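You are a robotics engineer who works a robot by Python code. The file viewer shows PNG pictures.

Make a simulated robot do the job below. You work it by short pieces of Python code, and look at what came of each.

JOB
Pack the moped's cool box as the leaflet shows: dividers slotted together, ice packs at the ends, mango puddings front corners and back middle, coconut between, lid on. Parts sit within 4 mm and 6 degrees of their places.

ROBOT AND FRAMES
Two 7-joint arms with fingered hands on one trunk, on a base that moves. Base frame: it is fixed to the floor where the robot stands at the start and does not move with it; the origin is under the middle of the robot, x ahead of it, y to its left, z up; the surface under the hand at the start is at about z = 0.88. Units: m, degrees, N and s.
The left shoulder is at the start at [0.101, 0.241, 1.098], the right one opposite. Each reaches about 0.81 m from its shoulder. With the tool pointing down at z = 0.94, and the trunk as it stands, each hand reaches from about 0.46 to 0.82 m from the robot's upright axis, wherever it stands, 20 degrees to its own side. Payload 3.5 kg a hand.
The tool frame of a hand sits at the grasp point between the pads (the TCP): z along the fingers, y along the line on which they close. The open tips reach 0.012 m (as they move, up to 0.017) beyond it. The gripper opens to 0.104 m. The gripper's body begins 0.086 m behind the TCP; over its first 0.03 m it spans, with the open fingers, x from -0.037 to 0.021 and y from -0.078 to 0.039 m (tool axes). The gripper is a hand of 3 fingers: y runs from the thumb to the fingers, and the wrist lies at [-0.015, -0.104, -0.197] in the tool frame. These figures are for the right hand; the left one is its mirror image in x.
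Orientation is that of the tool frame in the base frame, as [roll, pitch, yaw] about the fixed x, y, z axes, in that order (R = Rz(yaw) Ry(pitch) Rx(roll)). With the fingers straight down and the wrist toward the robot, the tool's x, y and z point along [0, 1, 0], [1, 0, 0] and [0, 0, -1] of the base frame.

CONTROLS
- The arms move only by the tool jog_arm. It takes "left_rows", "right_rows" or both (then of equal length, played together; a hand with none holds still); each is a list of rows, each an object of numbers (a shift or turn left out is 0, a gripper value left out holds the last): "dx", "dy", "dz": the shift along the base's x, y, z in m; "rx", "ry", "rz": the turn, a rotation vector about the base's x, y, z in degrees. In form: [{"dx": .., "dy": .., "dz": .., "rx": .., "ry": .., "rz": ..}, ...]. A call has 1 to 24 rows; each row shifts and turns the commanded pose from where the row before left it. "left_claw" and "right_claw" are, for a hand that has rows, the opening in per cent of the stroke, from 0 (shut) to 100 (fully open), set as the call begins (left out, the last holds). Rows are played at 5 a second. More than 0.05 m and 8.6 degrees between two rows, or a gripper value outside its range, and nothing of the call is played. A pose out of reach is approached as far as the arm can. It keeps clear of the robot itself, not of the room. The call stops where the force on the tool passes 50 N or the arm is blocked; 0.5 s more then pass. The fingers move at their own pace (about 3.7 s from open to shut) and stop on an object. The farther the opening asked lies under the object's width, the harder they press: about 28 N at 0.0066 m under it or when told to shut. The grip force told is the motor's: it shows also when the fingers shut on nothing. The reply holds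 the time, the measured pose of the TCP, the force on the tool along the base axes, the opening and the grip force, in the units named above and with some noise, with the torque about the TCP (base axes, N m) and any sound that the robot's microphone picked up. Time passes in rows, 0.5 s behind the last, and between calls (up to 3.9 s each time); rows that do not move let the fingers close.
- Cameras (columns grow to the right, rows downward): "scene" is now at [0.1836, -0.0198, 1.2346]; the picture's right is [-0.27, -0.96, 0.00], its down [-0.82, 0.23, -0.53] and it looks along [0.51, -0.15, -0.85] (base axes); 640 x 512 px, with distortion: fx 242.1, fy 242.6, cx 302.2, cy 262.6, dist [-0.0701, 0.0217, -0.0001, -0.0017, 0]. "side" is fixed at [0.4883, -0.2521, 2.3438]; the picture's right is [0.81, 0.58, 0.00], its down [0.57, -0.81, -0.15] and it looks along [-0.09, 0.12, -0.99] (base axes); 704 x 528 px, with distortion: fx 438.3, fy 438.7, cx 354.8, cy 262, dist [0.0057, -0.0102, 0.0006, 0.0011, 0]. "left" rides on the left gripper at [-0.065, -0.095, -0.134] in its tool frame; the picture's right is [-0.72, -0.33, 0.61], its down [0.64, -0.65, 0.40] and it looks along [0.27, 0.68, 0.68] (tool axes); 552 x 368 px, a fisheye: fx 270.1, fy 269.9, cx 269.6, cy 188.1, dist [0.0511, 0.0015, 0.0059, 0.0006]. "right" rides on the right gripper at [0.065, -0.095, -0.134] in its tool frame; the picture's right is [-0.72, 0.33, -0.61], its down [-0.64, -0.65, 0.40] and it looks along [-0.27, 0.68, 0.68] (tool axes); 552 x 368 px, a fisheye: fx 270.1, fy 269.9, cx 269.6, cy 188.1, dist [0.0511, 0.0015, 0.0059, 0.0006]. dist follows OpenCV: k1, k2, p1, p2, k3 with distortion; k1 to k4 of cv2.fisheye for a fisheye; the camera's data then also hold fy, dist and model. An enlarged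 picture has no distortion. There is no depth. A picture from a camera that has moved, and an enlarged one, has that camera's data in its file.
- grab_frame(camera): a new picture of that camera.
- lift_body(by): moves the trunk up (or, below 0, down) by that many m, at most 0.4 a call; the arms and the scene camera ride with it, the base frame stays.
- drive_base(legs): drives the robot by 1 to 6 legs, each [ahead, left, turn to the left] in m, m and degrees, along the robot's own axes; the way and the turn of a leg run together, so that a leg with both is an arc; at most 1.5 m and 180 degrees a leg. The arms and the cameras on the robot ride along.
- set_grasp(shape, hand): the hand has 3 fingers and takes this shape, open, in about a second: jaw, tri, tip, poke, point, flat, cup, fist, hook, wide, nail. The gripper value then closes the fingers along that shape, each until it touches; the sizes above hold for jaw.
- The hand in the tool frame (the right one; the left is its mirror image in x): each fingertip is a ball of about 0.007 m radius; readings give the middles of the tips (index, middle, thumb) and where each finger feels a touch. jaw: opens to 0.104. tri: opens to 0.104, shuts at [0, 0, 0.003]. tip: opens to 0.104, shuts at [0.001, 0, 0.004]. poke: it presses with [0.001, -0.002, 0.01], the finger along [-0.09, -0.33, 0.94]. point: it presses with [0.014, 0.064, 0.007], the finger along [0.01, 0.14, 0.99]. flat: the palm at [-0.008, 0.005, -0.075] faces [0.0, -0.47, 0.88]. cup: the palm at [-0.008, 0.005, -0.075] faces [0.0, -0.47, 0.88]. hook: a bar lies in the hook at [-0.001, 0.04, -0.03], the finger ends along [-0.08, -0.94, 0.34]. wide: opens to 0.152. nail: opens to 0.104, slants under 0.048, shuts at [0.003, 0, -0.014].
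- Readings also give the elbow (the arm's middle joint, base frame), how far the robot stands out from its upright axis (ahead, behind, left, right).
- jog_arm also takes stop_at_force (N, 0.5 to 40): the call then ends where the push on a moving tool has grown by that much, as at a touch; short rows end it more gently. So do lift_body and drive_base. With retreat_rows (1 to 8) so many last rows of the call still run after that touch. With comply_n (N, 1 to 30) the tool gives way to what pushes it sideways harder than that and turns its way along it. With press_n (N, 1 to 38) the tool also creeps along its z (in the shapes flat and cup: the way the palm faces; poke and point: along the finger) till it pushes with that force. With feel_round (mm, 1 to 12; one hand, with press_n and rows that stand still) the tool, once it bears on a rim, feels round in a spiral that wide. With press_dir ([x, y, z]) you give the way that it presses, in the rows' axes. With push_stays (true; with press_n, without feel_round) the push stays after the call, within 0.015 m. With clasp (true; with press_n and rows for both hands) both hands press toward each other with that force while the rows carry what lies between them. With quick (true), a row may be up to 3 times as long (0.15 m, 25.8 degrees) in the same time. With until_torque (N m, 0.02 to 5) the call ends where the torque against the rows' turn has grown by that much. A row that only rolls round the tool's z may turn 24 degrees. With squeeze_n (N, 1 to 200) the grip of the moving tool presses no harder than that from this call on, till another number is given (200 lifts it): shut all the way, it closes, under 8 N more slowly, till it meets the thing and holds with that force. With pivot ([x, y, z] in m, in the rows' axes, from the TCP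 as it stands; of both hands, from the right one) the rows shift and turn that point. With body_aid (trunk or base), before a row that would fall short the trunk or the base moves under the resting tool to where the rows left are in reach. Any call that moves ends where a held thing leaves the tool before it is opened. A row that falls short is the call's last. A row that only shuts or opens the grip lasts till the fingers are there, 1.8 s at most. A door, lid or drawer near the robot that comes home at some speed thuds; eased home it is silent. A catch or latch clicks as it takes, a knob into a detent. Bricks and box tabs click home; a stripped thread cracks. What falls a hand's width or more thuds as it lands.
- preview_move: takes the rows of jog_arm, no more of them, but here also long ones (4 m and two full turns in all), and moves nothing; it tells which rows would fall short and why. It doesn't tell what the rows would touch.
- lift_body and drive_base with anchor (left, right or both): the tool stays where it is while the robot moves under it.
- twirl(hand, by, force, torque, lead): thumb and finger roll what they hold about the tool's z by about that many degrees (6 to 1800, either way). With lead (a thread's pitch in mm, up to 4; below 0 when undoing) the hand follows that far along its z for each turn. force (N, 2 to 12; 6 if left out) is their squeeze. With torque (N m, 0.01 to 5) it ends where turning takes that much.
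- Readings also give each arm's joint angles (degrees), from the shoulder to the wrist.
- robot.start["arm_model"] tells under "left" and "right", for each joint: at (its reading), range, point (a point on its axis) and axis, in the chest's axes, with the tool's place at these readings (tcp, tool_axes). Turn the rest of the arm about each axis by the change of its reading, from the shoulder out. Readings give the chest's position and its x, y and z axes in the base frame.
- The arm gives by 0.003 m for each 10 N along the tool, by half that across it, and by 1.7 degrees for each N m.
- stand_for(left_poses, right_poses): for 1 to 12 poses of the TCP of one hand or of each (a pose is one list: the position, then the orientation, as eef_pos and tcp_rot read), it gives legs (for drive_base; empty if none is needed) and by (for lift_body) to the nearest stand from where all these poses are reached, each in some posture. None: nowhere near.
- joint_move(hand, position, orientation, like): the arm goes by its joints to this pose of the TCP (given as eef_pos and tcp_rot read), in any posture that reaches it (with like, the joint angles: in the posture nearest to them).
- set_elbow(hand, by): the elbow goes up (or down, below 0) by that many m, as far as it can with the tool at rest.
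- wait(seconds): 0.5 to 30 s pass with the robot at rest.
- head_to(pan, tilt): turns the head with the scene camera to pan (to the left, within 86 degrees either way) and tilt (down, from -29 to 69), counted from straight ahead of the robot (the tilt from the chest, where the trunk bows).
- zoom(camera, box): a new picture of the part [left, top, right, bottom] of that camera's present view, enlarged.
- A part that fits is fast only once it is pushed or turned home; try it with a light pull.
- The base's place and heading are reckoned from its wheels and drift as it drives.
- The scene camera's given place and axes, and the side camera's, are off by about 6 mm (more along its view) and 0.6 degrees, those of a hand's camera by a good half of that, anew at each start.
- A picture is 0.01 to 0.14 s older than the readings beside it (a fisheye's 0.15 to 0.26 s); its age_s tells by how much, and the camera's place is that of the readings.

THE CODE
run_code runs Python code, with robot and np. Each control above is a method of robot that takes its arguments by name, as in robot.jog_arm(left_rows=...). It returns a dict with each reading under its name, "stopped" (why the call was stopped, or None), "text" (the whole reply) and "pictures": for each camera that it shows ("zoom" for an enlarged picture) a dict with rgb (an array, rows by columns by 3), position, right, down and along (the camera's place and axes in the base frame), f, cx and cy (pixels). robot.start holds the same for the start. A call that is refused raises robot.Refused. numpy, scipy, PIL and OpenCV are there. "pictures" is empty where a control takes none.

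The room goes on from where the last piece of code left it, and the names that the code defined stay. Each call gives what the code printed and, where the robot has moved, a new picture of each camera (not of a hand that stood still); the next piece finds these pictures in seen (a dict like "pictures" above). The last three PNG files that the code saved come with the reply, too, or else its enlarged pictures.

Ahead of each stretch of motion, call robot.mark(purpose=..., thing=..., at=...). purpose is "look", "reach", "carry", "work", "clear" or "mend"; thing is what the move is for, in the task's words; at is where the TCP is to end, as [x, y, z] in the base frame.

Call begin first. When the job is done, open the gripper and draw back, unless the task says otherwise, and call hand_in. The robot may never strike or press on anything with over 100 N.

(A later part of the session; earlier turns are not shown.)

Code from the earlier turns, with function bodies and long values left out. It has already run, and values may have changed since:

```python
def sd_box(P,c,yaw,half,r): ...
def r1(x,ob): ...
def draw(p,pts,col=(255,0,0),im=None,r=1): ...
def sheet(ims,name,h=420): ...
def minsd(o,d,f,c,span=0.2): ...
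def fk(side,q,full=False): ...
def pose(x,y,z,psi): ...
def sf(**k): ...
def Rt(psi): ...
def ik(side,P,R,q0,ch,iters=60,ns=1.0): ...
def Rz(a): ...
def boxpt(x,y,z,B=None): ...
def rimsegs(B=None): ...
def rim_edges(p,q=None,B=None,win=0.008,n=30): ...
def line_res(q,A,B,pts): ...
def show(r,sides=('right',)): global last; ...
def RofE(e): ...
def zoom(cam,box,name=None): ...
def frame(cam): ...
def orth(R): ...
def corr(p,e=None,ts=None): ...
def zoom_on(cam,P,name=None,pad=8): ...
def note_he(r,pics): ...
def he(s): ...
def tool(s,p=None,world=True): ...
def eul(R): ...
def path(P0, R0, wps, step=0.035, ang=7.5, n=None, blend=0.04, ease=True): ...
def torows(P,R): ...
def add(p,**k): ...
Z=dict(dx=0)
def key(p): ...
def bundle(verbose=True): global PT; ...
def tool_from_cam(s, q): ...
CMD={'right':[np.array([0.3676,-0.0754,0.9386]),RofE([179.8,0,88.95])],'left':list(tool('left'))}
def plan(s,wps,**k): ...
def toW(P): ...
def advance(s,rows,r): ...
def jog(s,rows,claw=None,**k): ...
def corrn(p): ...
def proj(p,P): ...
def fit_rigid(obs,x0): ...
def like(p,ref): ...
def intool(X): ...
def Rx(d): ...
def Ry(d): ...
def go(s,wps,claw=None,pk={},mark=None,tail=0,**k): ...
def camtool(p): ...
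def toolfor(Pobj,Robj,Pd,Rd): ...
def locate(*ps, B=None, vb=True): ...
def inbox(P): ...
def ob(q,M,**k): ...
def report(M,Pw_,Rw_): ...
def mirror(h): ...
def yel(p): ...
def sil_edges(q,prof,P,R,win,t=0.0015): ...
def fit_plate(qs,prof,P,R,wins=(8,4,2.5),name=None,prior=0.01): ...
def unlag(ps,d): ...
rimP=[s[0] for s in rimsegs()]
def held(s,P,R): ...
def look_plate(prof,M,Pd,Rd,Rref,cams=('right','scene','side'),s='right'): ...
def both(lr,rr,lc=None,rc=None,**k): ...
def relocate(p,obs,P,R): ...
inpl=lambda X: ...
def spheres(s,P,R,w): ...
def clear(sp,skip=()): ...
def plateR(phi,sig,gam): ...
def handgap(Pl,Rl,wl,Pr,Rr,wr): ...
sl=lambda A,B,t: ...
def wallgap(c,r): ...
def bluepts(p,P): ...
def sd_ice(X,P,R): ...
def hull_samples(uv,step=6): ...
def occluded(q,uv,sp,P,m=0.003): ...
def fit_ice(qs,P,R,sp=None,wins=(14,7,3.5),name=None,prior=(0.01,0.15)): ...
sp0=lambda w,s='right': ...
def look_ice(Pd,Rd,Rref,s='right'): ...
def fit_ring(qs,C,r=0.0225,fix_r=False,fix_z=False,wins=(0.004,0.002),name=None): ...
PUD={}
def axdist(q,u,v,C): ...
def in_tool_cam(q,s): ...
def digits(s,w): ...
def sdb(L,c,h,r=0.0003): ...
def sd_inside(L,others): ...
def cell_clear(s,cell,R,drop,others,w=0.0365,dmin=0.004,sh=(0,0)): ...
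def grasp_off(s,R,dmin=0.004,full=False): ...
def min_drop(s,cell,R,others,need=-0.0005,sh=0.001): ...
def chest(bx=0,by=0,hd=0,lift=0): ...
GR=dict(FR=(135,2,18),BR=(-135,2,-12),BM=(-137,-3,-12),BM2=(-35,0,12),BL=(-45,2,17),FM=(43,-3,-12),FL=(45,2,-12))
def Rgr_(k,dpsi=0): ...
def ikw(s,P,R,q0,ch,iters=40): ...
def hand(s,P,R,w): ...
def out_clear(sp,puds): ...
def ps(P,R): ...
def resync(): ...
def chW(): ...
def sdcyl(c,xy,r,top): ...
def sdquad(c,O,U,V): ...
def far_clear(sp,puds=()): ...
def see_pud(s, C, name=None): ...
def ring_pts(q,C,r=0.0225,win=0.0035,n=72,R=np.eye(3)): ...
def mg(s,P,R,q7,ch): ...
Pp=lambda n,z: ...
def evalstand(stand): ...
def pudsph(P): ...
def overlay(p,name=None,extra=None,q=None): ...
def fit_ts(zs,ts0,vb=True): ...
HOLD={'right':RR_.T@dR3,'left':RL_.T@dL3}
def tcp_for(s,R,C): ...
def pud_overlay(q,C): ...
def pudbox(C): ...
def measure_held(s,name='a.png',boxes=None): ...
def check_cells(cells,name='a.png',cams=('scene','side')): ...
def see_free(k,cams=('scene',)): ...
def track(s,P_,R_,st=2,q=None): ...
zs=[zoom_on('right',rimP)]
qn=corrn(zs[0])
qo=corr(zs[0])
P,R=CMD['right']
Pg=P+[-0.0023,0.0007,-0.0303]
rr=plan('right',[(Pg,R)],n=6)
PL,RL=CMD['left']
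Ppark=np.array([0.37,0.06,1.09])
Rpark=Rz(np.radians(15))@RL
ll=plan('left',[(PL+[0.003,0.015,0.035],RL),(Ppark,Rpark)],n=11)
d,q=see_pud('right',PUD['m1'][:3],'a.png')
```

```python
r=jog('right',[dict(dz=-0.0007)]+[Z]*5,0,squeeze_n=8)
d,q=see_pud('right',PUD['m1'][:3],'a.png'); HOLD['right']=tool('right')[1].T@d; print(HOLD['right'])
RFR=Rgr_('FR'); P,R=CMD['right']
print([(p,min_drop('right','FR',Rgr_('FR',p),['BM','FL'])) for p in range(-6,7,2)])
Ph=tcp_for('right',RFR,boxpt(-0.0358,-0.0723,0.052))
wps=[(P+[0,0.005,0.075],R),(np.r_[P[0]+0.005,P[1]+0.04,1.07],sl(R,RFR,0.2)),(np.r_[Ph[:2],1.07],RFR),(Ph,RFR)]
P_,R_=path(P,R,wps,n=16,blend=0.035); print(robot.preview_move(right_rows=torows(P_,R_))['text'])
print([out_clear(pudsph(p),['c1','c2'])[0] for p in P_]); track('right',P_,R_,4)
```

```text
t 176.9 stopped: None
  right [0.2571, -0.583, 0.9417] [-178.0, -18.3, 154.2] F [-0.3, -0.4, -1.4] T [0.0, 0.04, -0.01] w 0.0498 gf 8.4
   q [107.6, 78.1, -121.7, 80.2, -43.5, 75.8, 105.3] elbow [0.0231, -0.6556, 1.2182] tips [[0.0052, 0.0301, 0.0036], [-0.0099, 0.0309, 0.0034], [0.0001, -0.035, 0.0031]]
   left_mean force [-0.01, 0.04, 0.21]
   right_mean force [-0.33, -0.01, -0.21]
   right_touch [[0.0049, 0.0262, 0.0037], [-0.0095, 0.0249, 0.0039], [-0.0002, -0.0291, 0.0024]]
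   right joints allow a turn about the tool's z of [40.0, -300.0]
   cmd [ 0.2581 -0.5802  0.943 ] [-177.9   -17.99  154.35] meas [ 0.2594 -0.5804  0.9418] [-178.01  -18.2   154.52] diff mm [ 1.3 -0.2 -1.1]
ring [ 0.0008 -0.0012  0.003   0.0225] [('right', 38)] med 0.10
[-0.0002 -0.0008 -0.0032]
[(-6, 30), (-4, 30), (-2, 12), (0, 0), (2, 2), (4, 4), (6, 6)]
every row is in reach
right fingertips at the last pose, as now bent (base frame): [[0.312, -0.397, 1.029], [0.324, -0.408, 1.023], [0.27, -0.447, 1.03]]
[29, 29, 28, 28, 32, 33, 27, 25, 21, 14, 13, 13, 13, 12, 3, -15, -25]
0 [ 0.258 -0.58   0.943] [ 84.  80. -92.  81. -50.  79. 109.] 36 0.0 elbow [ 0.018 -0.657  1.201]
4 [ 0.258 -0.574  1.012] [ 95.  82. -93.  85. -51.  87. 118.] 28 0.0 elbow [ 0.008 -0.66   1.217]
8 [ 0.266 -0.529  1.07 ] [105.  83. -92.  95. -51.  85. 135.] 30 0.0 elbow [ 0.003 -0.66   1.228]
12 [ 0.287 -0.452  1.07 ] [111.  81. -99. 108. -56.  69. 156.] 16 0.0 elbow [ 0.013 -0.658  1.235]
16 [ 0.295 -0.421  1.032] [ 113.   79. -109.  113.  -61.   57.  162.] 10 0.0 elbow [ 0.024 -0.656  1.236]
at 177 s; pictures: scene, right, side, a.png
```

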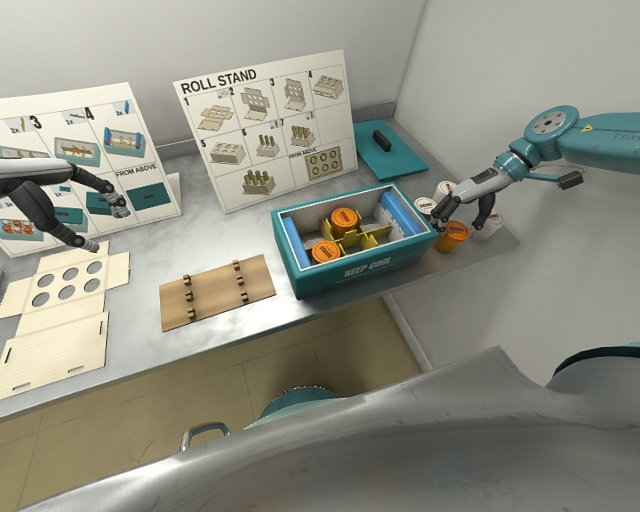

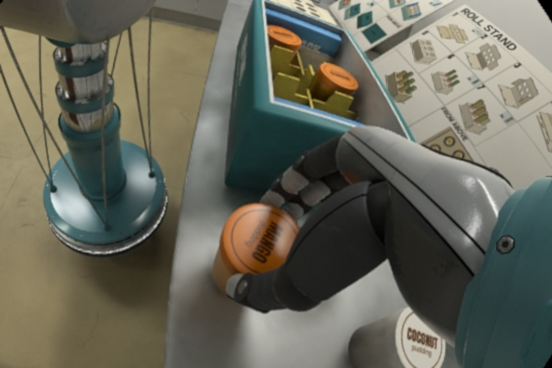

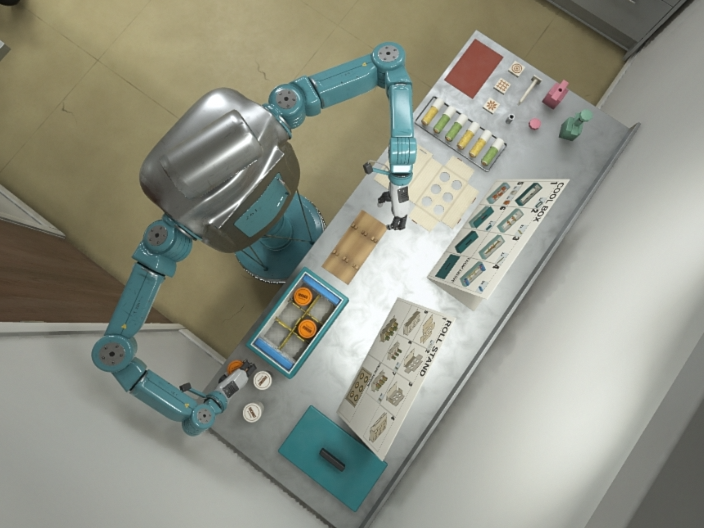

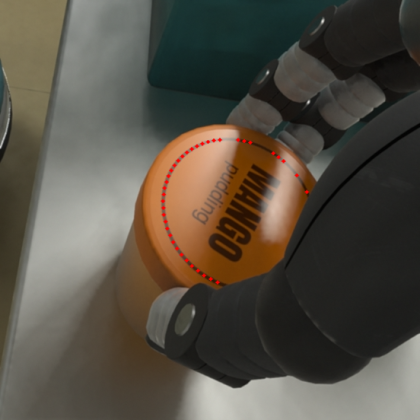

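```python
RFR=Rgr_('FR',0.5); Ph=tcp_for('right',RFR,boxpt(-0.0358,-0.0723,0.052))
wps=[(P+[0,0.005,0.075],R),(np.r_[P[0]+0.005,P[1]+0.04,1.07],sl(R,RFR,0.2)),(np.r_[Ph[:2],1.07],RFR),(Ph,RFR)]
r=go('right',wps,pk=dict(n=16,blend=0.035),mark=('carry','mango pudding'),tail=1)
x,y=measure_held('right',boxes=[[100,0,350,200],[50,150,350,368]])
```

```text
t 180.6 stopped: None
  right [0.2965, -0.4232, 1.0322] [-178.1, -18.1, 134.7] F [0.3, 0.6, -2.1] T [-0.01, 0.01, 0.0] w 0.0495 gf 8.4
   q [114.4, 78.0, -111.6, 112.3, -59.5, 56.3, 160.4] elbow [0.0253, -0.6585, 1.2399] tips [[0.0052, 0.0301, 0.0036], [-0.0117, 0.0303, 0.004], [0.0001, -0.035, 0.0031]]
   right_touch [[0.005, 0.0258, 0.0049], [-0.0103, 0.0265, 0.0035], [-0.0004, -0.0287, 0.0027]]
   right joints allow a turn about the tool's z of [0.0, -340.0]
   cmd [ 0.2952 -0.4209  1.0317] [-177.9   -17.99  134.85] meas [ 0.2971 -0.4204  1.0317] [-178.12  -18.13  135.1 ] diff mm [ 1.9  0.5 -0. ]
locate right [[(0, 30), (1, 18), (3, 11)], [(1, 30), (2, 23), (3, 11)]] [ 1.2 -0.7 -1.2 -0.3 -0.6  1. ] rms 0.08
ring [ 0.2976 -0.4226  1.0358  0.0225] [('right', 27)] med 0.16
 hand cam: in box [-0.0338 -0.0726  0.0531]  expected [-0.0358 -0.0723  0.052 ]
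ring [ 0.0003 -0.0015  0.003   0.0225] [('right', 27)] med 0.16
 in hand [-0.3 -0.9 -3.3] [-0.2 -0.8 -3.2]
locate scene [[(0, 30), (1, 30), (2, 16), (3, 26)]] [ 0.2  0.  -0.  -0.2 -0.4 -0.3] rms 0.07
ring [ 0.2978 -0.4224  1.0353  0.0225] [('right', 27), ('scene', 72), ('side', 40)] med 0.50
 all cams: in box [-0.0335 -0.0724  0.0526]
at 181 s; pictures: scene, right, side, a.png
```

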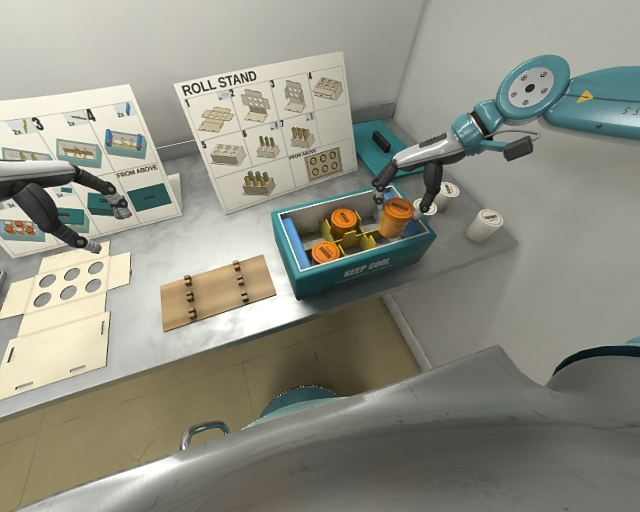

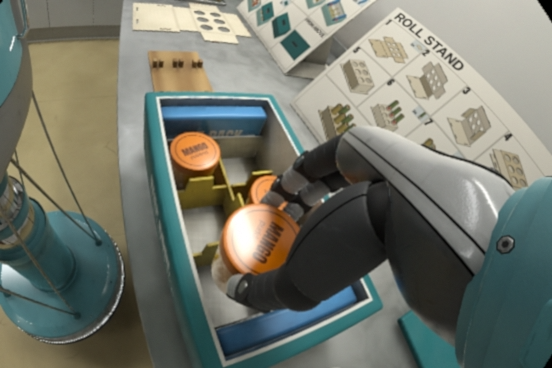

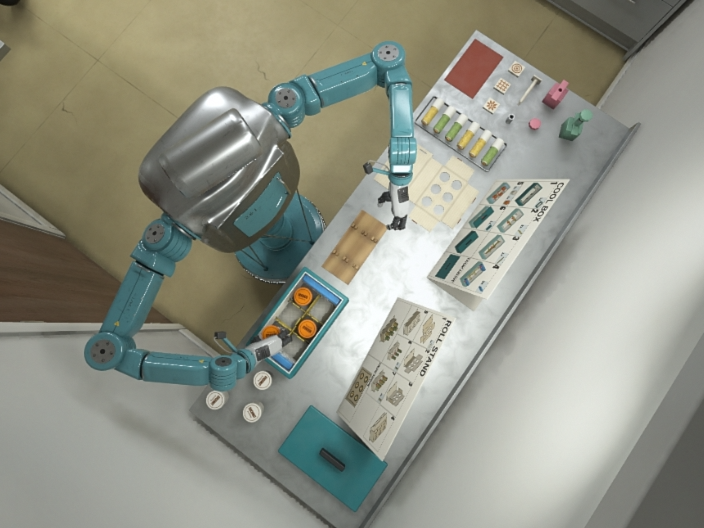

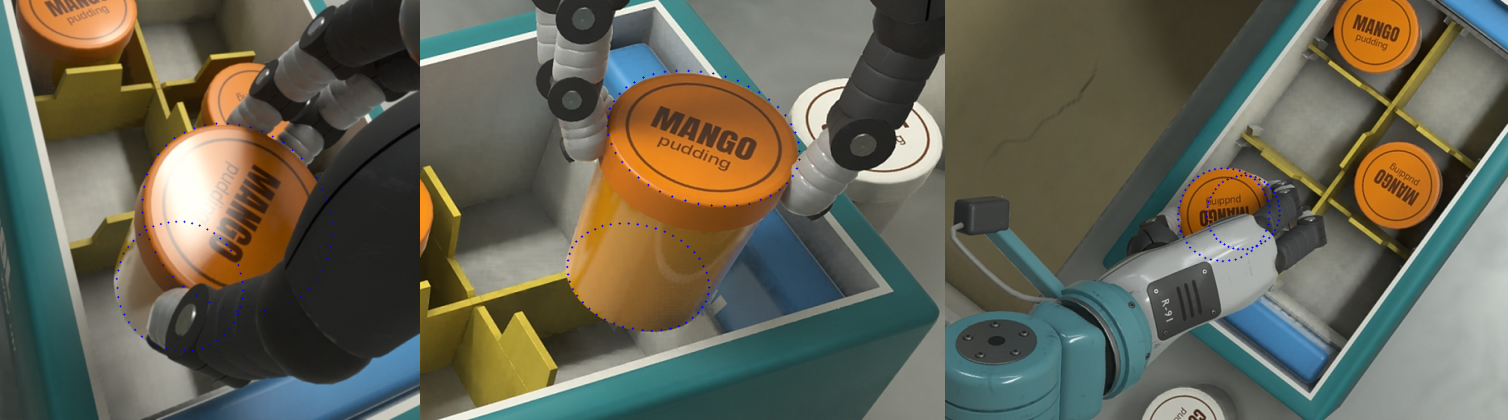

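```python
P,R=CMD['right']; r=go('right',[(P+[-0.0022,0,-0.02],R),(P+[-0.0022,0,-0.0757],R)],pk=dict(n=12,blend=0.01),mark=('carry','mango pudding'),stop_at_force=2.5)
check_cells(['FR'])
```

```text
t 184.2 stopped: None
  right [0.2934, -0.4235, 0.9565] [-178.3, -18.1, 134.8] F [0.1, 0.2, 0.8] T [-0.03, 0.0, -0.02] w 0.0495 gf 7.9
   q [110.4, 75.9, -121.5, 110.9, -59.8, 44.6, 153.0] elbow [0.0361, -0.6551, 1.2295] tips [[0.0052, 0.0301, 0.0036], [-0.0117, 0.0303, 0.004], [0.0001, -0.035, 0.0031]]
   right_touch [[0.0055, 0.0264, 0.0042], [-0.0101, 0.0261, 0.004], [0.0002, -0.0288, 0.0027]]
   right joints allow a turn about the tool's z of [10.0, -340.0]
   cmd [ 0.293  -0.4209  0.956 ] [-177.9   -17.99  134.85] meas [ 0.2943 -0.4199  0.9561] [-178.15  -18.15  135.01] diff mm [1.3 1.1 0.1]
locate scene [[(0, 30), (1, 30), (2, 6), (3, 30)]] [ 0.2  0.1 -0.  -0.1 -0.2 -0.3] rms 0.07
locate side [[(0, 30), (1, 30), (2, 19), (3, 30)]] [-0.   0.   0.1 -0.   0.2  0.5] rms 0.08
ring [ 0.2954 -0.4218  0.9606  0.0225] [('scene', 72), ('side', 40)] med 0.20
FR off mm [0.5 1.2 0.1]
at 184 s; pictures: scene, right, side, a.png
```

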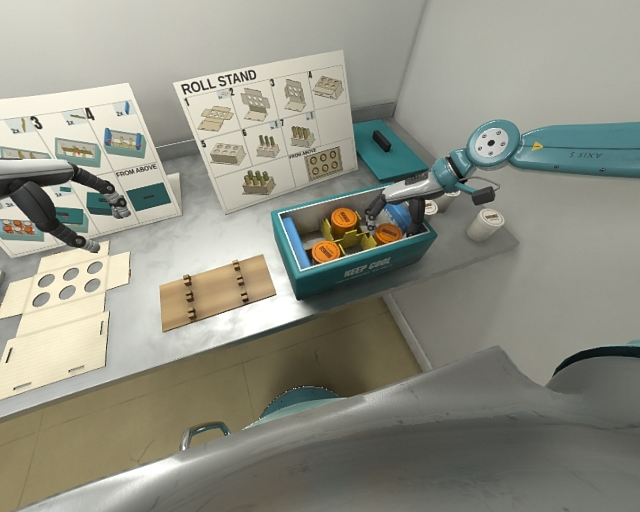

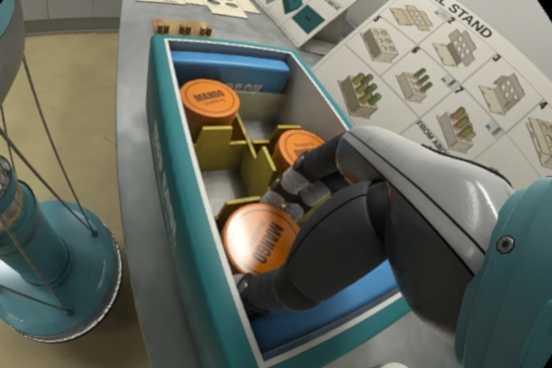

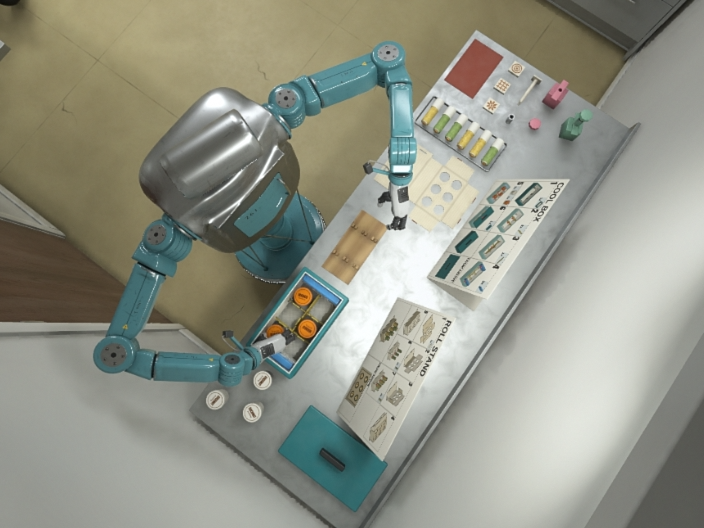

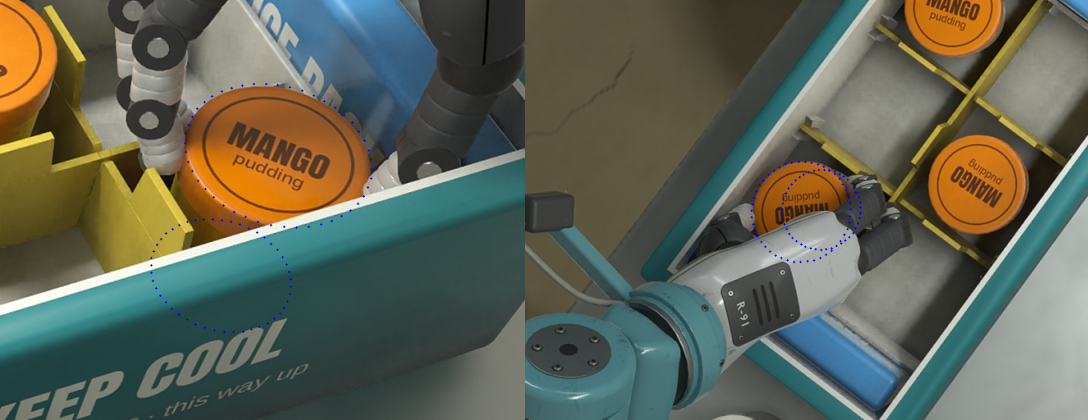

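```python
def release(s,thing,claw=52):
    P,R=CMD[s]; robot.mark(purpose='clear',thing=thing,at=[float(v) for v in P+[0,0,0.05]])
    return jog(s,[Z,Z]+[dict(dz=d) for d in (0.003,0.007,0.012,0.014,0.014)],claw)
r=release('right','mango pudding',53)
check_cells(['FR'])
CH=chW()
def picks(pk,cell,others,psis):
    p0,t,l=GR[cell]; out=[]
    for ps in psis:
        R=Rt(ps)@Rx(t)@Ry(l); P=PUD[pk][:3]+grasp_off('right',R,0.0045)[0]; q7=float(np.clip(-ps-80,-150,150))
        out.append((ps,*out_clear(hand('right',P,R,0.043),others),min(mg('right',P+[0,0,z],R,q7,CH) for z in (0,0.12))))
    return out
print('c3 BR',picks('c3','BR',['c1','c2'],range(-240,-110,15)))
print('c1 BR',picks('c1','BR',['c3','c2'],range(-250,-70,15)))
print('c2 BR',picks('c2','BR',['c3','c1'],range(-250,-70,15)))
for a,b in (('c1','c2'),('c2','c1')):
    print(a,'BL',picks(a,'BL',[b],range(-120,70,15)))
    print(a,'FM',picks(a,'FM',[b],range(-30,111,10)))
```

```text
t 186.4 stopped: None
  right [0.2923, -0.4222, 1.0077] [-178.2, -18.0, 134.7] F [0.3, -0.8, 0.3] T [0.01, -0.01, 0.03] w 0.0555 gf 0.2
   q [115.9, 78.0, -117.5, 113.0, -59.9, 52.3, 158.3] elbow [0.0263, -0.6561, 1.2361] tips [[0.0065, 0.0358, 0.0041], [-0.011, 0.0352, 0.0042], [0.0005, -0.0363, 0.0036]]
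   right joints allow a turn about the tool's z of [10.0, -340.0]
   cmd [ 0.293  -0.4209  1.006 ] [-177.9   -17.99  134.85] meas [ 0.2936 -0.4198  1.0065] [-178.19  -17.99  135.04] diff mm [0.6 1.2 0.5]
locate scene [[(0, 30), (1, 30), (2, 25), (3, 24)]] [ 0.2  0.  -0.1 -0.2 -0.4 -0.3] rms 0.07
locate side [[(0, 30), (1, 26), (2, 6), (3, 30)]] [-0.2  0.2  0.7  0.1  0.3  0.7] rms 2.53
ring [ 0.2952 -0.4215  0.9607  0.0225] [('scene', 71), ('side', 33)] med 0.20
FR off mm [0.3 1.5 0.1]
c3 BR [(-240, 38, 'c2', 26), (-225, 27, 'wall', 47), (-210, 5, 'wall', 40), (-195, -11, 'wall', 31), (-180, -22, 'wall', 20), (-165, -27, 'wall', 7), (-150, -24, 'wall', -99), (-135, -29, 'wall', -99), (-120, -25, 'wall', -99)]
c1 BR [(-250, 12, 'box', -3), (-235, 4, 'box', 9), (-220, -2, 'box', 33), (-205, -6, 'box', 46), (-190, -10, 'box', 38), (-175, -11, 'box', 30), (-160, -8, 'box', 22), (-145, -1, 'box', 14), (-130, 10, 'box', 7), (-115, 23, 'box', 2), (-100, 36, 'box', -1), (-85, 47, 'box', -1)]
c2 BR [(-250, 30, 'c3', 20), (-235, 7, 'wall', 43), (-220, -17, 'wall', 44), (-205, -37, 'wall', 33), (-190, -52, 'wall', 22), (-175, -61, 'wall', 13), (-160, -63, 'wall', 5), (-145, -63, 'wall', -1), (-130, -65, 'wall', -5), (-115, -58, 'wall', -7), (-100, -42, 'wall', -7), (-85, -18, 'wall', -6)]
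c1 BL [(-120, 0, 'box', -1), (-105, 10, 'box', 1), (-90, 22, 'box', 3), (-75, 24, 'box', 6), (-60, 16, 'box', 8), (-45, 8, 'box', 9), (-30, 4, 'box', 11), (-15, 2, 'box', 12), (0, 2, 'box', 15), (15, 5, 'box', 19), (30, 11, 'box', 18), (45, 18, 'box', 20), (60, 27, 'box', 25)]
c1 FM [(-30, 10, 'box', 5), (-20, 5, 'box', 7), (-10, 2, 'box', 8), (0, -1, 'box', 10), (10, -2, 'box', 11), (20, -1, 'box', 13), (30, 0, 'box', 15), (40, 3, 'box', 17), (50, 8, 'box', 21), (60, 13, 'box', 21), (70, 20, 'box', 19), (80, 26, 'box', 19), (90, 26, 'box', 20), (100, 20, 'box', 13), (110, 14, 'box', -3)]
c2 BL [(-120, 3, 'wall', -4), (-105, 23, 'wall', -3), (-90, 47, 'wall', -2), (-75, 67, 'wall', -1), (-60, 56, 'wall', -2), (-45, 47, 'wall', -1), (-30, 40, 'wall', 3), (-15, 31, 'wall', 10), (0, 23, 'wall', 22), (15, 20, 'wall', 22), (30, 20, 'wall', 25), (45, 25, 'wall', 30), (60, 25, 'wall', 23)]
c2 FM [(-30, 34, 'wall', 0), (-20, 31, 'wall', 1), (-10, 28, 'wall', 2), (0, 27, 'wall', 3), (10, 28, 'wall', 6), (20, 30, 'wall', 10), (30, 34, 'wall', 15), (40, 39, 'wall', 23), (50, 46, 'wall', 22), (60, 53, 'wall', 22), (70, 61, 'wall', 23), (80, 69, 'wall', 11), (90, 67, 'wall', -5), (100, 47, 'wall', 4), (110, 26, 'wall', 23)]
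at 186 s; pictures: scene, right, side, a.png
```

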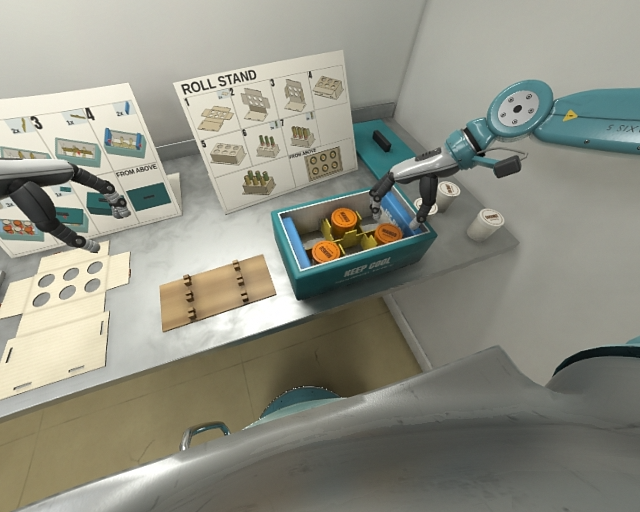

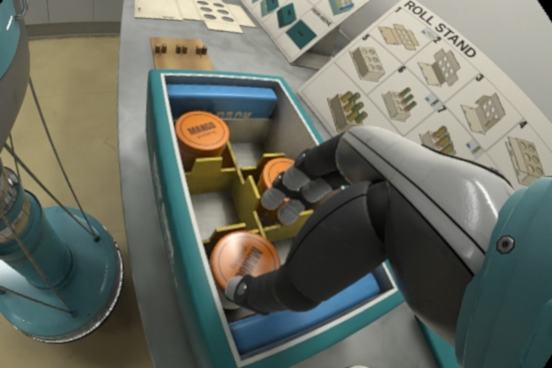

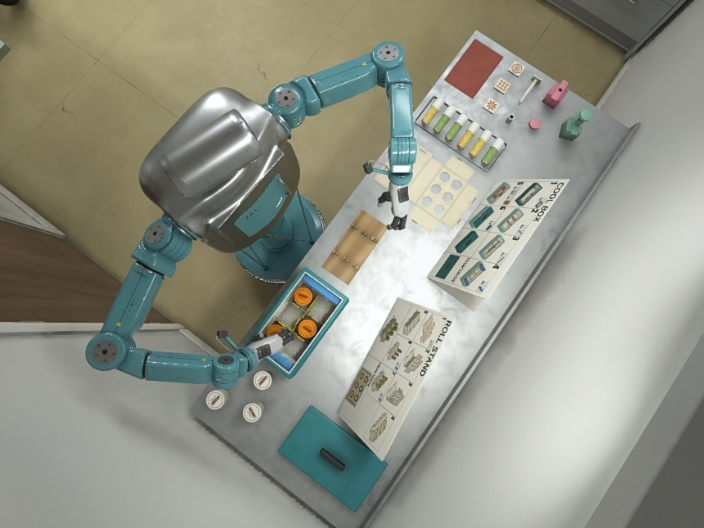

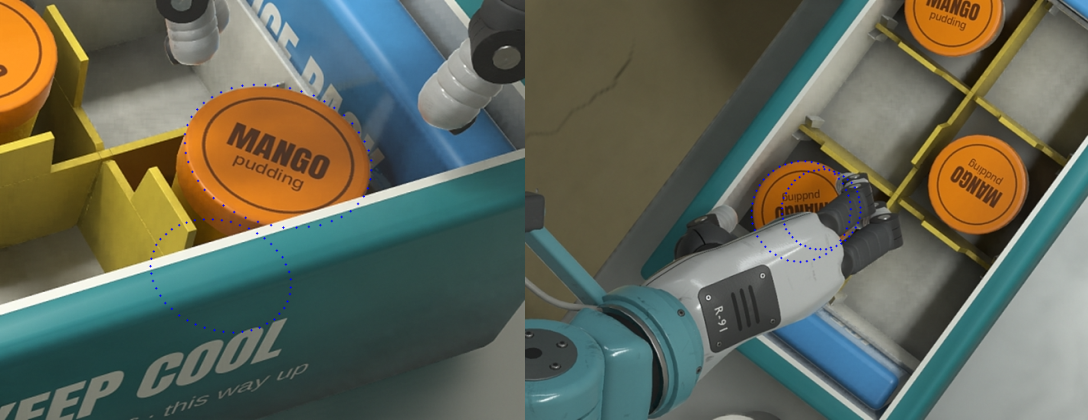

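```python
def track(s,P_,R_,st=2,q=None):
    q=np.array(last[s+'_joint angles'],float) if q is None else q
    for i in list(range(0,len(P_)-1,st))+[len(P_)-1]:
        q,m,e,pts=ik(s,P_[i],R_[i].as_matrix(),q,CH); print(i,np.round(P_[i],3),np.round(q),round(m),round(e,4),'elbow',np.round(pts[3],3),'wrist',np.round(pts[5],3))
    return q
P,R=CMD['right']; Rg=Rgr_('BR',-95); Pg=PUD['c3'][:3]+grasp_off('right',Rg,0.0045)[0]; print(grasp_off('right',Rg,0.0045))
wps=[(P+[0.003,-0.012,0.025],R),(Pg+[0,0.015,0.07],Rg),(Pg+[-0.001,0,0.03],Rg)]
P_,R_=path(P,R,wps,n=12,blend=0.04); print(robot.preview_move(right_rows=torows(P_,R_))['text'])
print([out_clear(hand('right',P_[i],R_[i].as_matrix(),0.043),['c1','c2','c3']) for i in range(13)]); track('right',P_,R_,3)
```

```text
(array([-0.0021,  0.0027, -0.0028]), array([0.0088, 0.0052, 0.0045]), np.float64(0.032948611153788054))
every row is in reach
right fingertips at the last pose, as now bent (base frame): [[0.398, -0.629, 0.968], [0.409, -0.642, 0.971], [0.347, -0.679, 0.972]]
[(7, 'box'), (19, 'box'), (31, 'box'), (30, 'box'), (28, 'box'), (27, 'box'), (27, 'box'), (38, 'box'), (57, 'box'), (61, 'c1'), (50, 'wall'), (31, 'c3'), (18, 'c3')]
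0 [ 0.293 -0.421  1.006] [ 112.   79. -113.  113.  -61.   53.  159.] 13 0.0 elbow [ 0.025 -0.656  1.233] wrist [ 0.278 -0.544  1.192]
3 [ 0.31  -0.469  1.028] [ 111.   81. -106.  108.  -63.   60.  155.] 17 0.0 elbow [ 0.014 -0.658  1.232] wrist [ 0.282 -0.578  1.221]
6 [ 0.339 -0.542  1.022] [102.  83. -96. 100. -69.  61. 146.] 26 0.0 elbow [ 0.006 -0.66   1.225] wrist [ 0.283 -0.623  1.223]
9 [ 0.368 -0.616  1.016] [ 92.  83. -85.  91. -74.  58. 136.] 36 0.0 elbow [ 0.005 -0.66   1.218] wrist [ 0.285 -0.667  1.217]
12 [ 0.376 -0.653  0.974] [ 78.  82. -78.  84. -73.  52. 127.] 45 0.0 elbow [ 0.008 -0.659  1.204] wrist [ 0.284 -0.695  1.174]
at 186 s; pictures: scene, side
```

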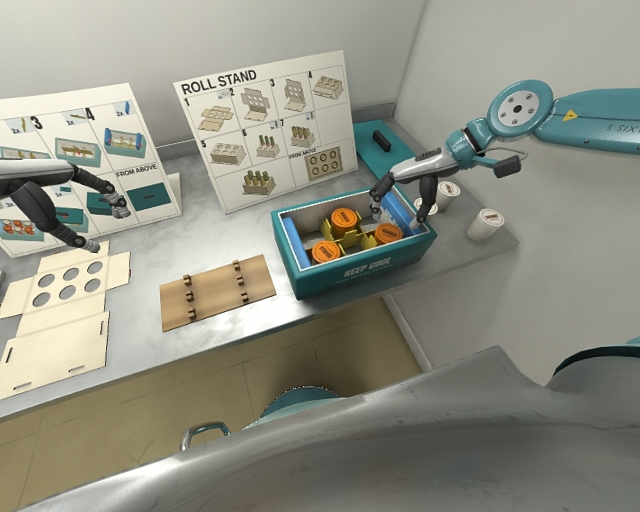

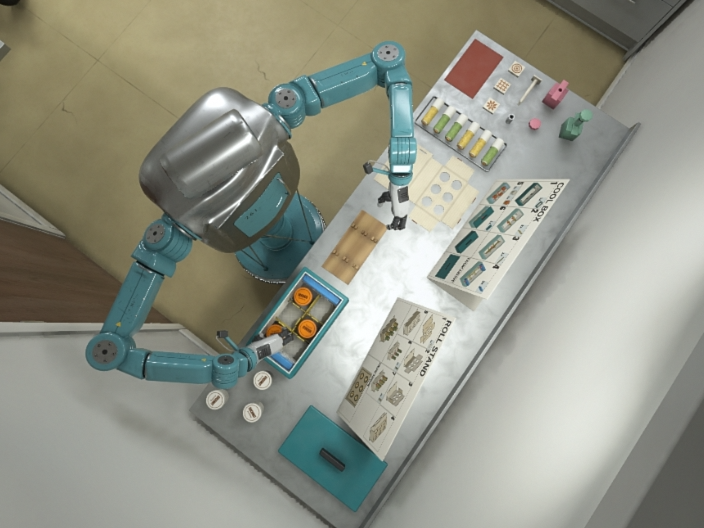

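```python
Pg2=Pg+[-0.0015,-0.0005,0]
wps=[(P+[0.003,-0.012,0.025],R),(Pg2+[0,0.005,0.07],Rg),(Pg2+[0,0,0.035],Rg),(Pg2,Rg)]
r=go('right',wps,70,pk=dict(n=14,blend=0.04),mark=('reach','coconut pudding'),tail=1)
d,q=see_pud('right',PUD['c3'][:3],'a.png'); print(d,-grasp_off('right',Rg,0.0045)[0])
```

```text
t 189.6 stopped: None
  right [0.3741, -0.6549, 0.9444] [-177.9, 11.7, 130.5] F [-0.6, 0.4, -0.4] T [-0.01, 0.01, 0.02] w 0.0715 gf 0.1
   q [105.9, 79.4, -116.6, 82.1, -62.0, 42.1, 119.8] elbow [0.0188, -0.6561, 1.2218] tips [[0.0064, 0.0432, 0.0038], [-0.0112, 0.0426, 0.0041], [0.0004, -0.0439, 0.003]]
   right joints allow a turn about the tool's z of [20.0, -320.0]
   cmd [ 0.3753 -0.6532  0.9441] [-177.96   11.99  130.43] meas [ 0.3766 -0.6528  0.9443] [-177.85   11.68  130.81] diff mm [1.3 0.5 0.2]
ring [ 0.0016 -0.003  -0.0029  0.0225] [('right', 57)] med 0.12
[ 0.0016 -0.003  -0.0029] [ 0.0021 -0.0027  0.0028]
at 190 s; pictures: scene, right, side, a.png
```

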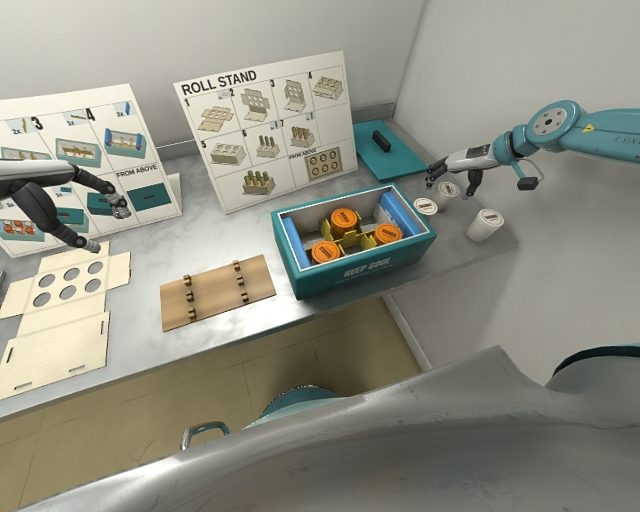

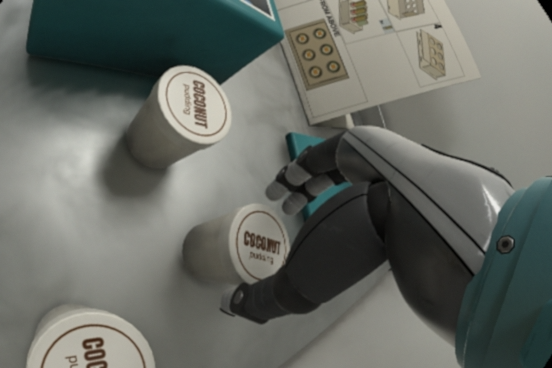

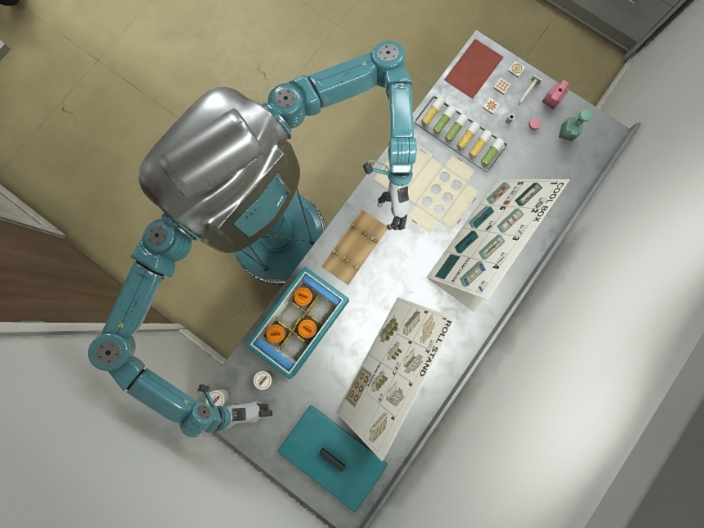

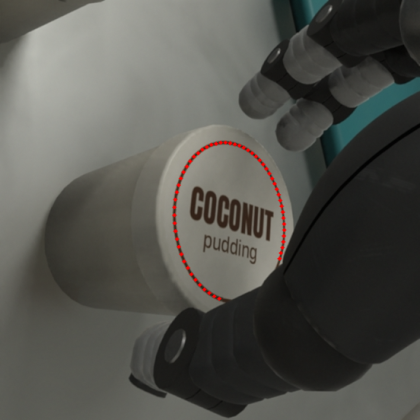

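```python
d,q=see_pud('right',PUD['c3'][:3],'a.png'); print(d,-grasp_off('right',Rg,0.0045)[0],tool('right')[0],q.get('age_s'))
```

```text
ring [ 0.0015 -0.003  -0.0026  0.0225] [('right', 41)] med 0.19
[ 0.0015 -0.003  -0.0026] [ 0.0021 -0.0027  0.0028] [ 0.3769 -0.6543  0.9442] 0.244
at 190 s; pictures: a.png
```

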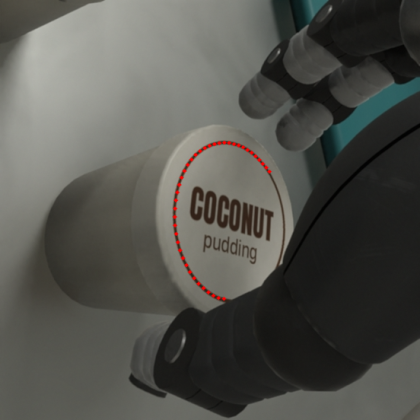

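```python
r=jog('right',[dict(dx=-0.0003,dy=-0.0003,dz=-0.0004)]+[Z]*2,0,squeeze_n=8)
d,q=see_pud('right',PUD['c3'][:3],'a.png'); HOLD['right']=tool('right')[1].T@d; print(HOLD['right'])
print([(p,min_drop('right','BR',Rgr_('BR',p),['BM','FL','FR'])) for p in range(-6,7,1)])
RBR=Rgr_('BR'); P,R=CMD['right']
Ph=tcp_for('right',RBR,boxpt(0.0358,-0.0723,0.052))
wps=[(P+[0,0.005,0.07],R),(np.r_[P[0],P[1]+0.07,1.07],sl(R,RBR,0.25)),(np.r_[Ph[:2],1.07],sl(R,RBR,0.95)),(Ph,RBR)]
P_,R_=path(P,R,wps,n=21,blend=0.04); print(robot.preview_move(right_rows=torows(P_,R_))['text'])
print([out_clear(pudsph(p),['c1','c2'])[0] for p in P_]); print([out_clear(hand('right',P_[i],R_[i].as_matrix(),0.033),['c1','c2']) for i in range(22)]); track('right',P_,R_,4)
```

```text
t 191.4 stopped: None
  right [0.3742, -0.6563, 0.9426] [-177.9, 11.7, 130.5] F [0.1, -0.2, 0.0] T [0.01, 0.02, -0.04] w 0.0487 gf 8.5
   q [105.8, 79.5, -116.6, 82.0, -61.9, 42.1, 119.7] elbow [0.0188, -0.6561, 1.2218] tips [[0.0066, 0.03, 0.0043], [-0.0103, 0.0317, 0.0046], [-0.0009, -0.0343, 0.0028]]
   left_mean force [0.09, -0.39, 0.29]
   right_mean force [-0.52, 0.06, 0.06]
   right_touch [[0.0045, 0.0251, 0.004], [-0.0108, 0.0248, 0.0043], [-0.0005, -0.0293, 0.0024]]
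   right joints allow a turn about the tool's z of [20.0, -320.0]
   cmd [ 0.375  -0.6535  0.9437] [-177.96   11.99  130.43] meas [ 0.377  -0.6533  0.9431] [-177.91   11.67  130.88] diff mm [ 2.   0.2 -0.5]
ring [ 0.0018 -0.0027  0.0015  0.0225] [('right', 45)] med 0.09
[-0.0035 -0.0004 -0.0008]
[(-6, 6), (-5, 6), (-4, 4), (-3, 4), (-2, 2), (-1, 2), (0, 0), (1, 0), (2, 0), (3, 0), (4, 0), (5, 8), (6, 12)]
every row is in reach
right fingertips at the last pose, as now bent (base frame): [[0.339, -0.41, 1.026], [0.351, -0.397, 1.03], [0.389, -0.451, 1.031]]
[35, 34, 32, 32, 30, 30, 35, 44, 49, 43, 33, 24, 17, 14, 13, 13, 13, 13, 13, 9, -10, -24]
[(34, 'wall'), (35, 'wall'), (37, 'wall'), (39, 'wall'), (45, 'wall'), (52, 'wall'), (60, 'wall'), (68, 'wall'), (76, 'wall'), (78, 'box'), (75, 'box'), (73, 'box'), (73, 'box'), (73, 'box'), (73, 'box'), (73, 'box'), (73, 'box'), (73, 'box'), (73, 'box'), (70, 'box'), (50, 'box'), (37, 'box')]
0 [ 0.375 -0.654  0.944] [ 74.  81. -78.  83. -71.  47. 124.] 48 0.0 elbow [ 0.011 -0.658  1.197] wrist [ 0.283 -0.696  1.143]
4 [ 0.375 -0.635  1.025] [ 84.  82. -75.  87. -73.  61. 127.] 45 0.0 elbow [ 0.009 -0.659  1.213] wrist [ 0.287 -0.686  1.225]
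8 [ 0.374 -0.575  1.07 ] [ 99.  77. -83.  86. -64.  73. 112.] 42 0.0 elbow [ 0.036 -0.653  1.228] wrist [ 0.313 -0.655  1.269]
12 [ 0.371 -0.521  1.07 ] [106.  70. -93.  85. -55.  79.  95.] 36 0.0 elbow [ 0.067 -0.643  1.24 ] wrist [ 0.345 -0.618  1.27 ]
16 [ 0.367 -0.467  1.07 ] [ 111.   61. -102.   83.  -47.   85.   79.] 30 0.0 elbow [ 0.107 -0.622  1.257] wrist [ 0.381 -0.567  1.27 ]
20 [ 0.365 -0.425  1.047] [ 111.   52. -108.   81.  -44.   89.   63.] 26 0.0 elbow [ 0.145 -0.596  1.264] wrist [ 0.412 -0.514  1.246]
21 [ 0.365 -0.425  1.033] [ 109.   52. -108.   80.  -44.   89.   61.] 26 0.0 elbow [ 0.148 -0.594  1.259] wrist [ 0.415 -0.513  1.233]
at 191 s; pictures: scene, right, side, a.png
```

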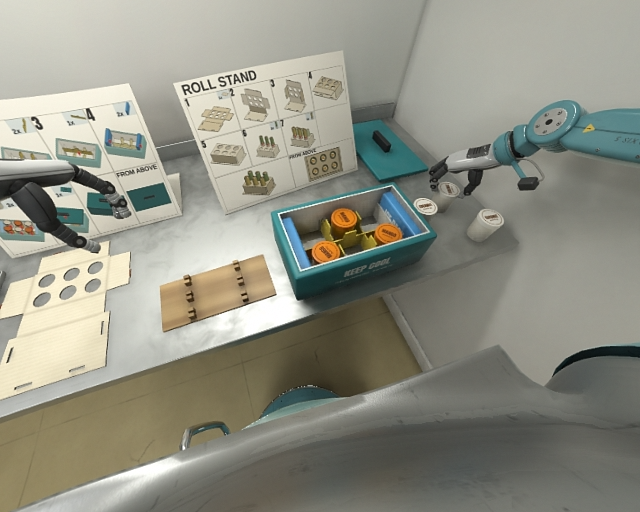

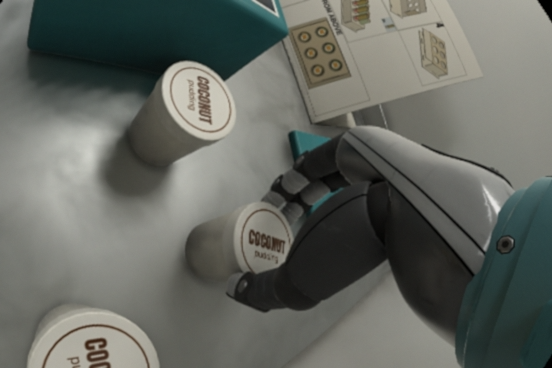

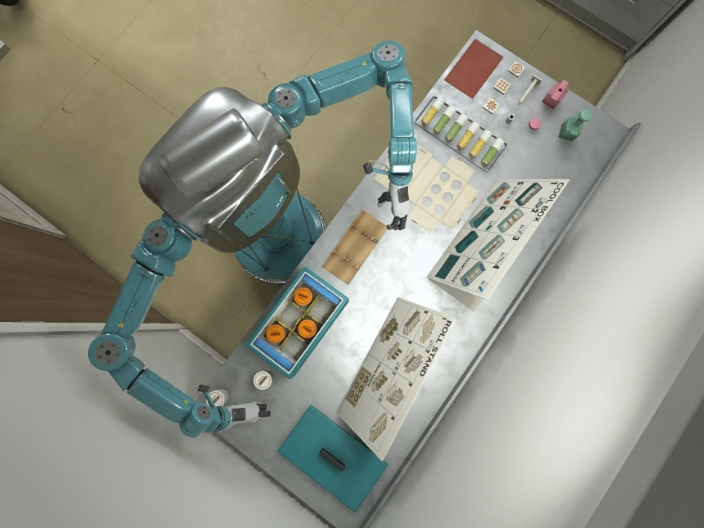

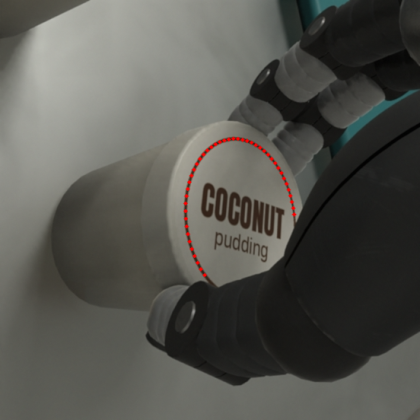

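```python
RBR=Rgr_('BR',1.5); Ph=tcp_for('right',RBR,boxpt(0.0358,-0.0723,0.052))+[-0.001,0,0]
wps=[(P+[0,0.005,0.07],R),(np.r_[P[0],P[1]+0.07,1.072],sl(R,RBR,0.25)),(np.r_[Ph[:2],1.072],sl(R,RBR,0.95)),(Ph,RBR)]
r=go('right',wps,pk=dict(n=21,blend=0.04),mark=('carry','coconut pudding'),tail=2)
x,y=measure_held('right',boxes=[[40,30,250,368],[150,30,350,368]])
```

```text
t 196.1 stopped: None
  right [0.3641, -0.4277, 1.0338] [-177.9, 11.8, -133.2] F [-0.1, 0.8, -1.8] T [-0.02, -0.01, 0.0] w 0.0487 gf 7.9
   q [108.5, 51.1, -106.9, 79.7, -45.0, 89.8, 60.2] elbow [0.1501, -0.5963, 1.2547] tips [[0.0066, 0.03, 0.0043], [-0.0103, 0.0317, 0.0046], [-0.0009, -0.0343, 0.0028]]
   left_mean force [-0.02, -0.15, -0.29]
   right_mean force [0.1, -0.18, -1.59]
   right_touch [[0.0047, 0.0253, 0.004], [-0.0104, 0.0252, 0.004], [-0.0012, -0.0288, 0.003]]
   right joints allow a turn about the tool's z of [90.0, -250.0]
   cmd [ 0.3636 -0.4252  1.0332] [-177.96   11.99 -133.07] meas [ 0.3655 -0.4246  1.033 ] [-177.95   11.78 -132.79] diff mm [ 1.8  0.6 -0.3]
locate right [[(1, 23), (2, 30), (3, 6)], [(1, 22), (2, 30), (3, 6)]] [ 1.7 -0.8  0.3  0.3  0.3  0.1] rms 0.07
ring [ 0.3682 -0.422   1.0348  0.0225] [('right', 33)] med 0.14
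 hand cam: in box [ 0.0368 -0.0712  0.052 ]  expected [ 0.0348 -0.0723  0.052 ]
ring [0.0028 0.0017 0.0014 0.0225] [('right', 33)] med 0.08
 in hand [-3.4 -0.9 -0.7] [-3.5 -0.4 -0.8]
locate scene [[(0, 30), (1, 30), (2, 28), (3, 23)]] [ 0.3  0.  -0.1 -0.2 -0.5 -0.3] rms 0.08
ring [ 0.3682 -0.423   1.0354  0.0225] [('right', 34), ('scene', 25), ('side', 40)] med 0.84
 all cams: in box [ 0.0368 -0.0722  0.0527]
at 196 s; pictures: scene, right, side, a.png
```

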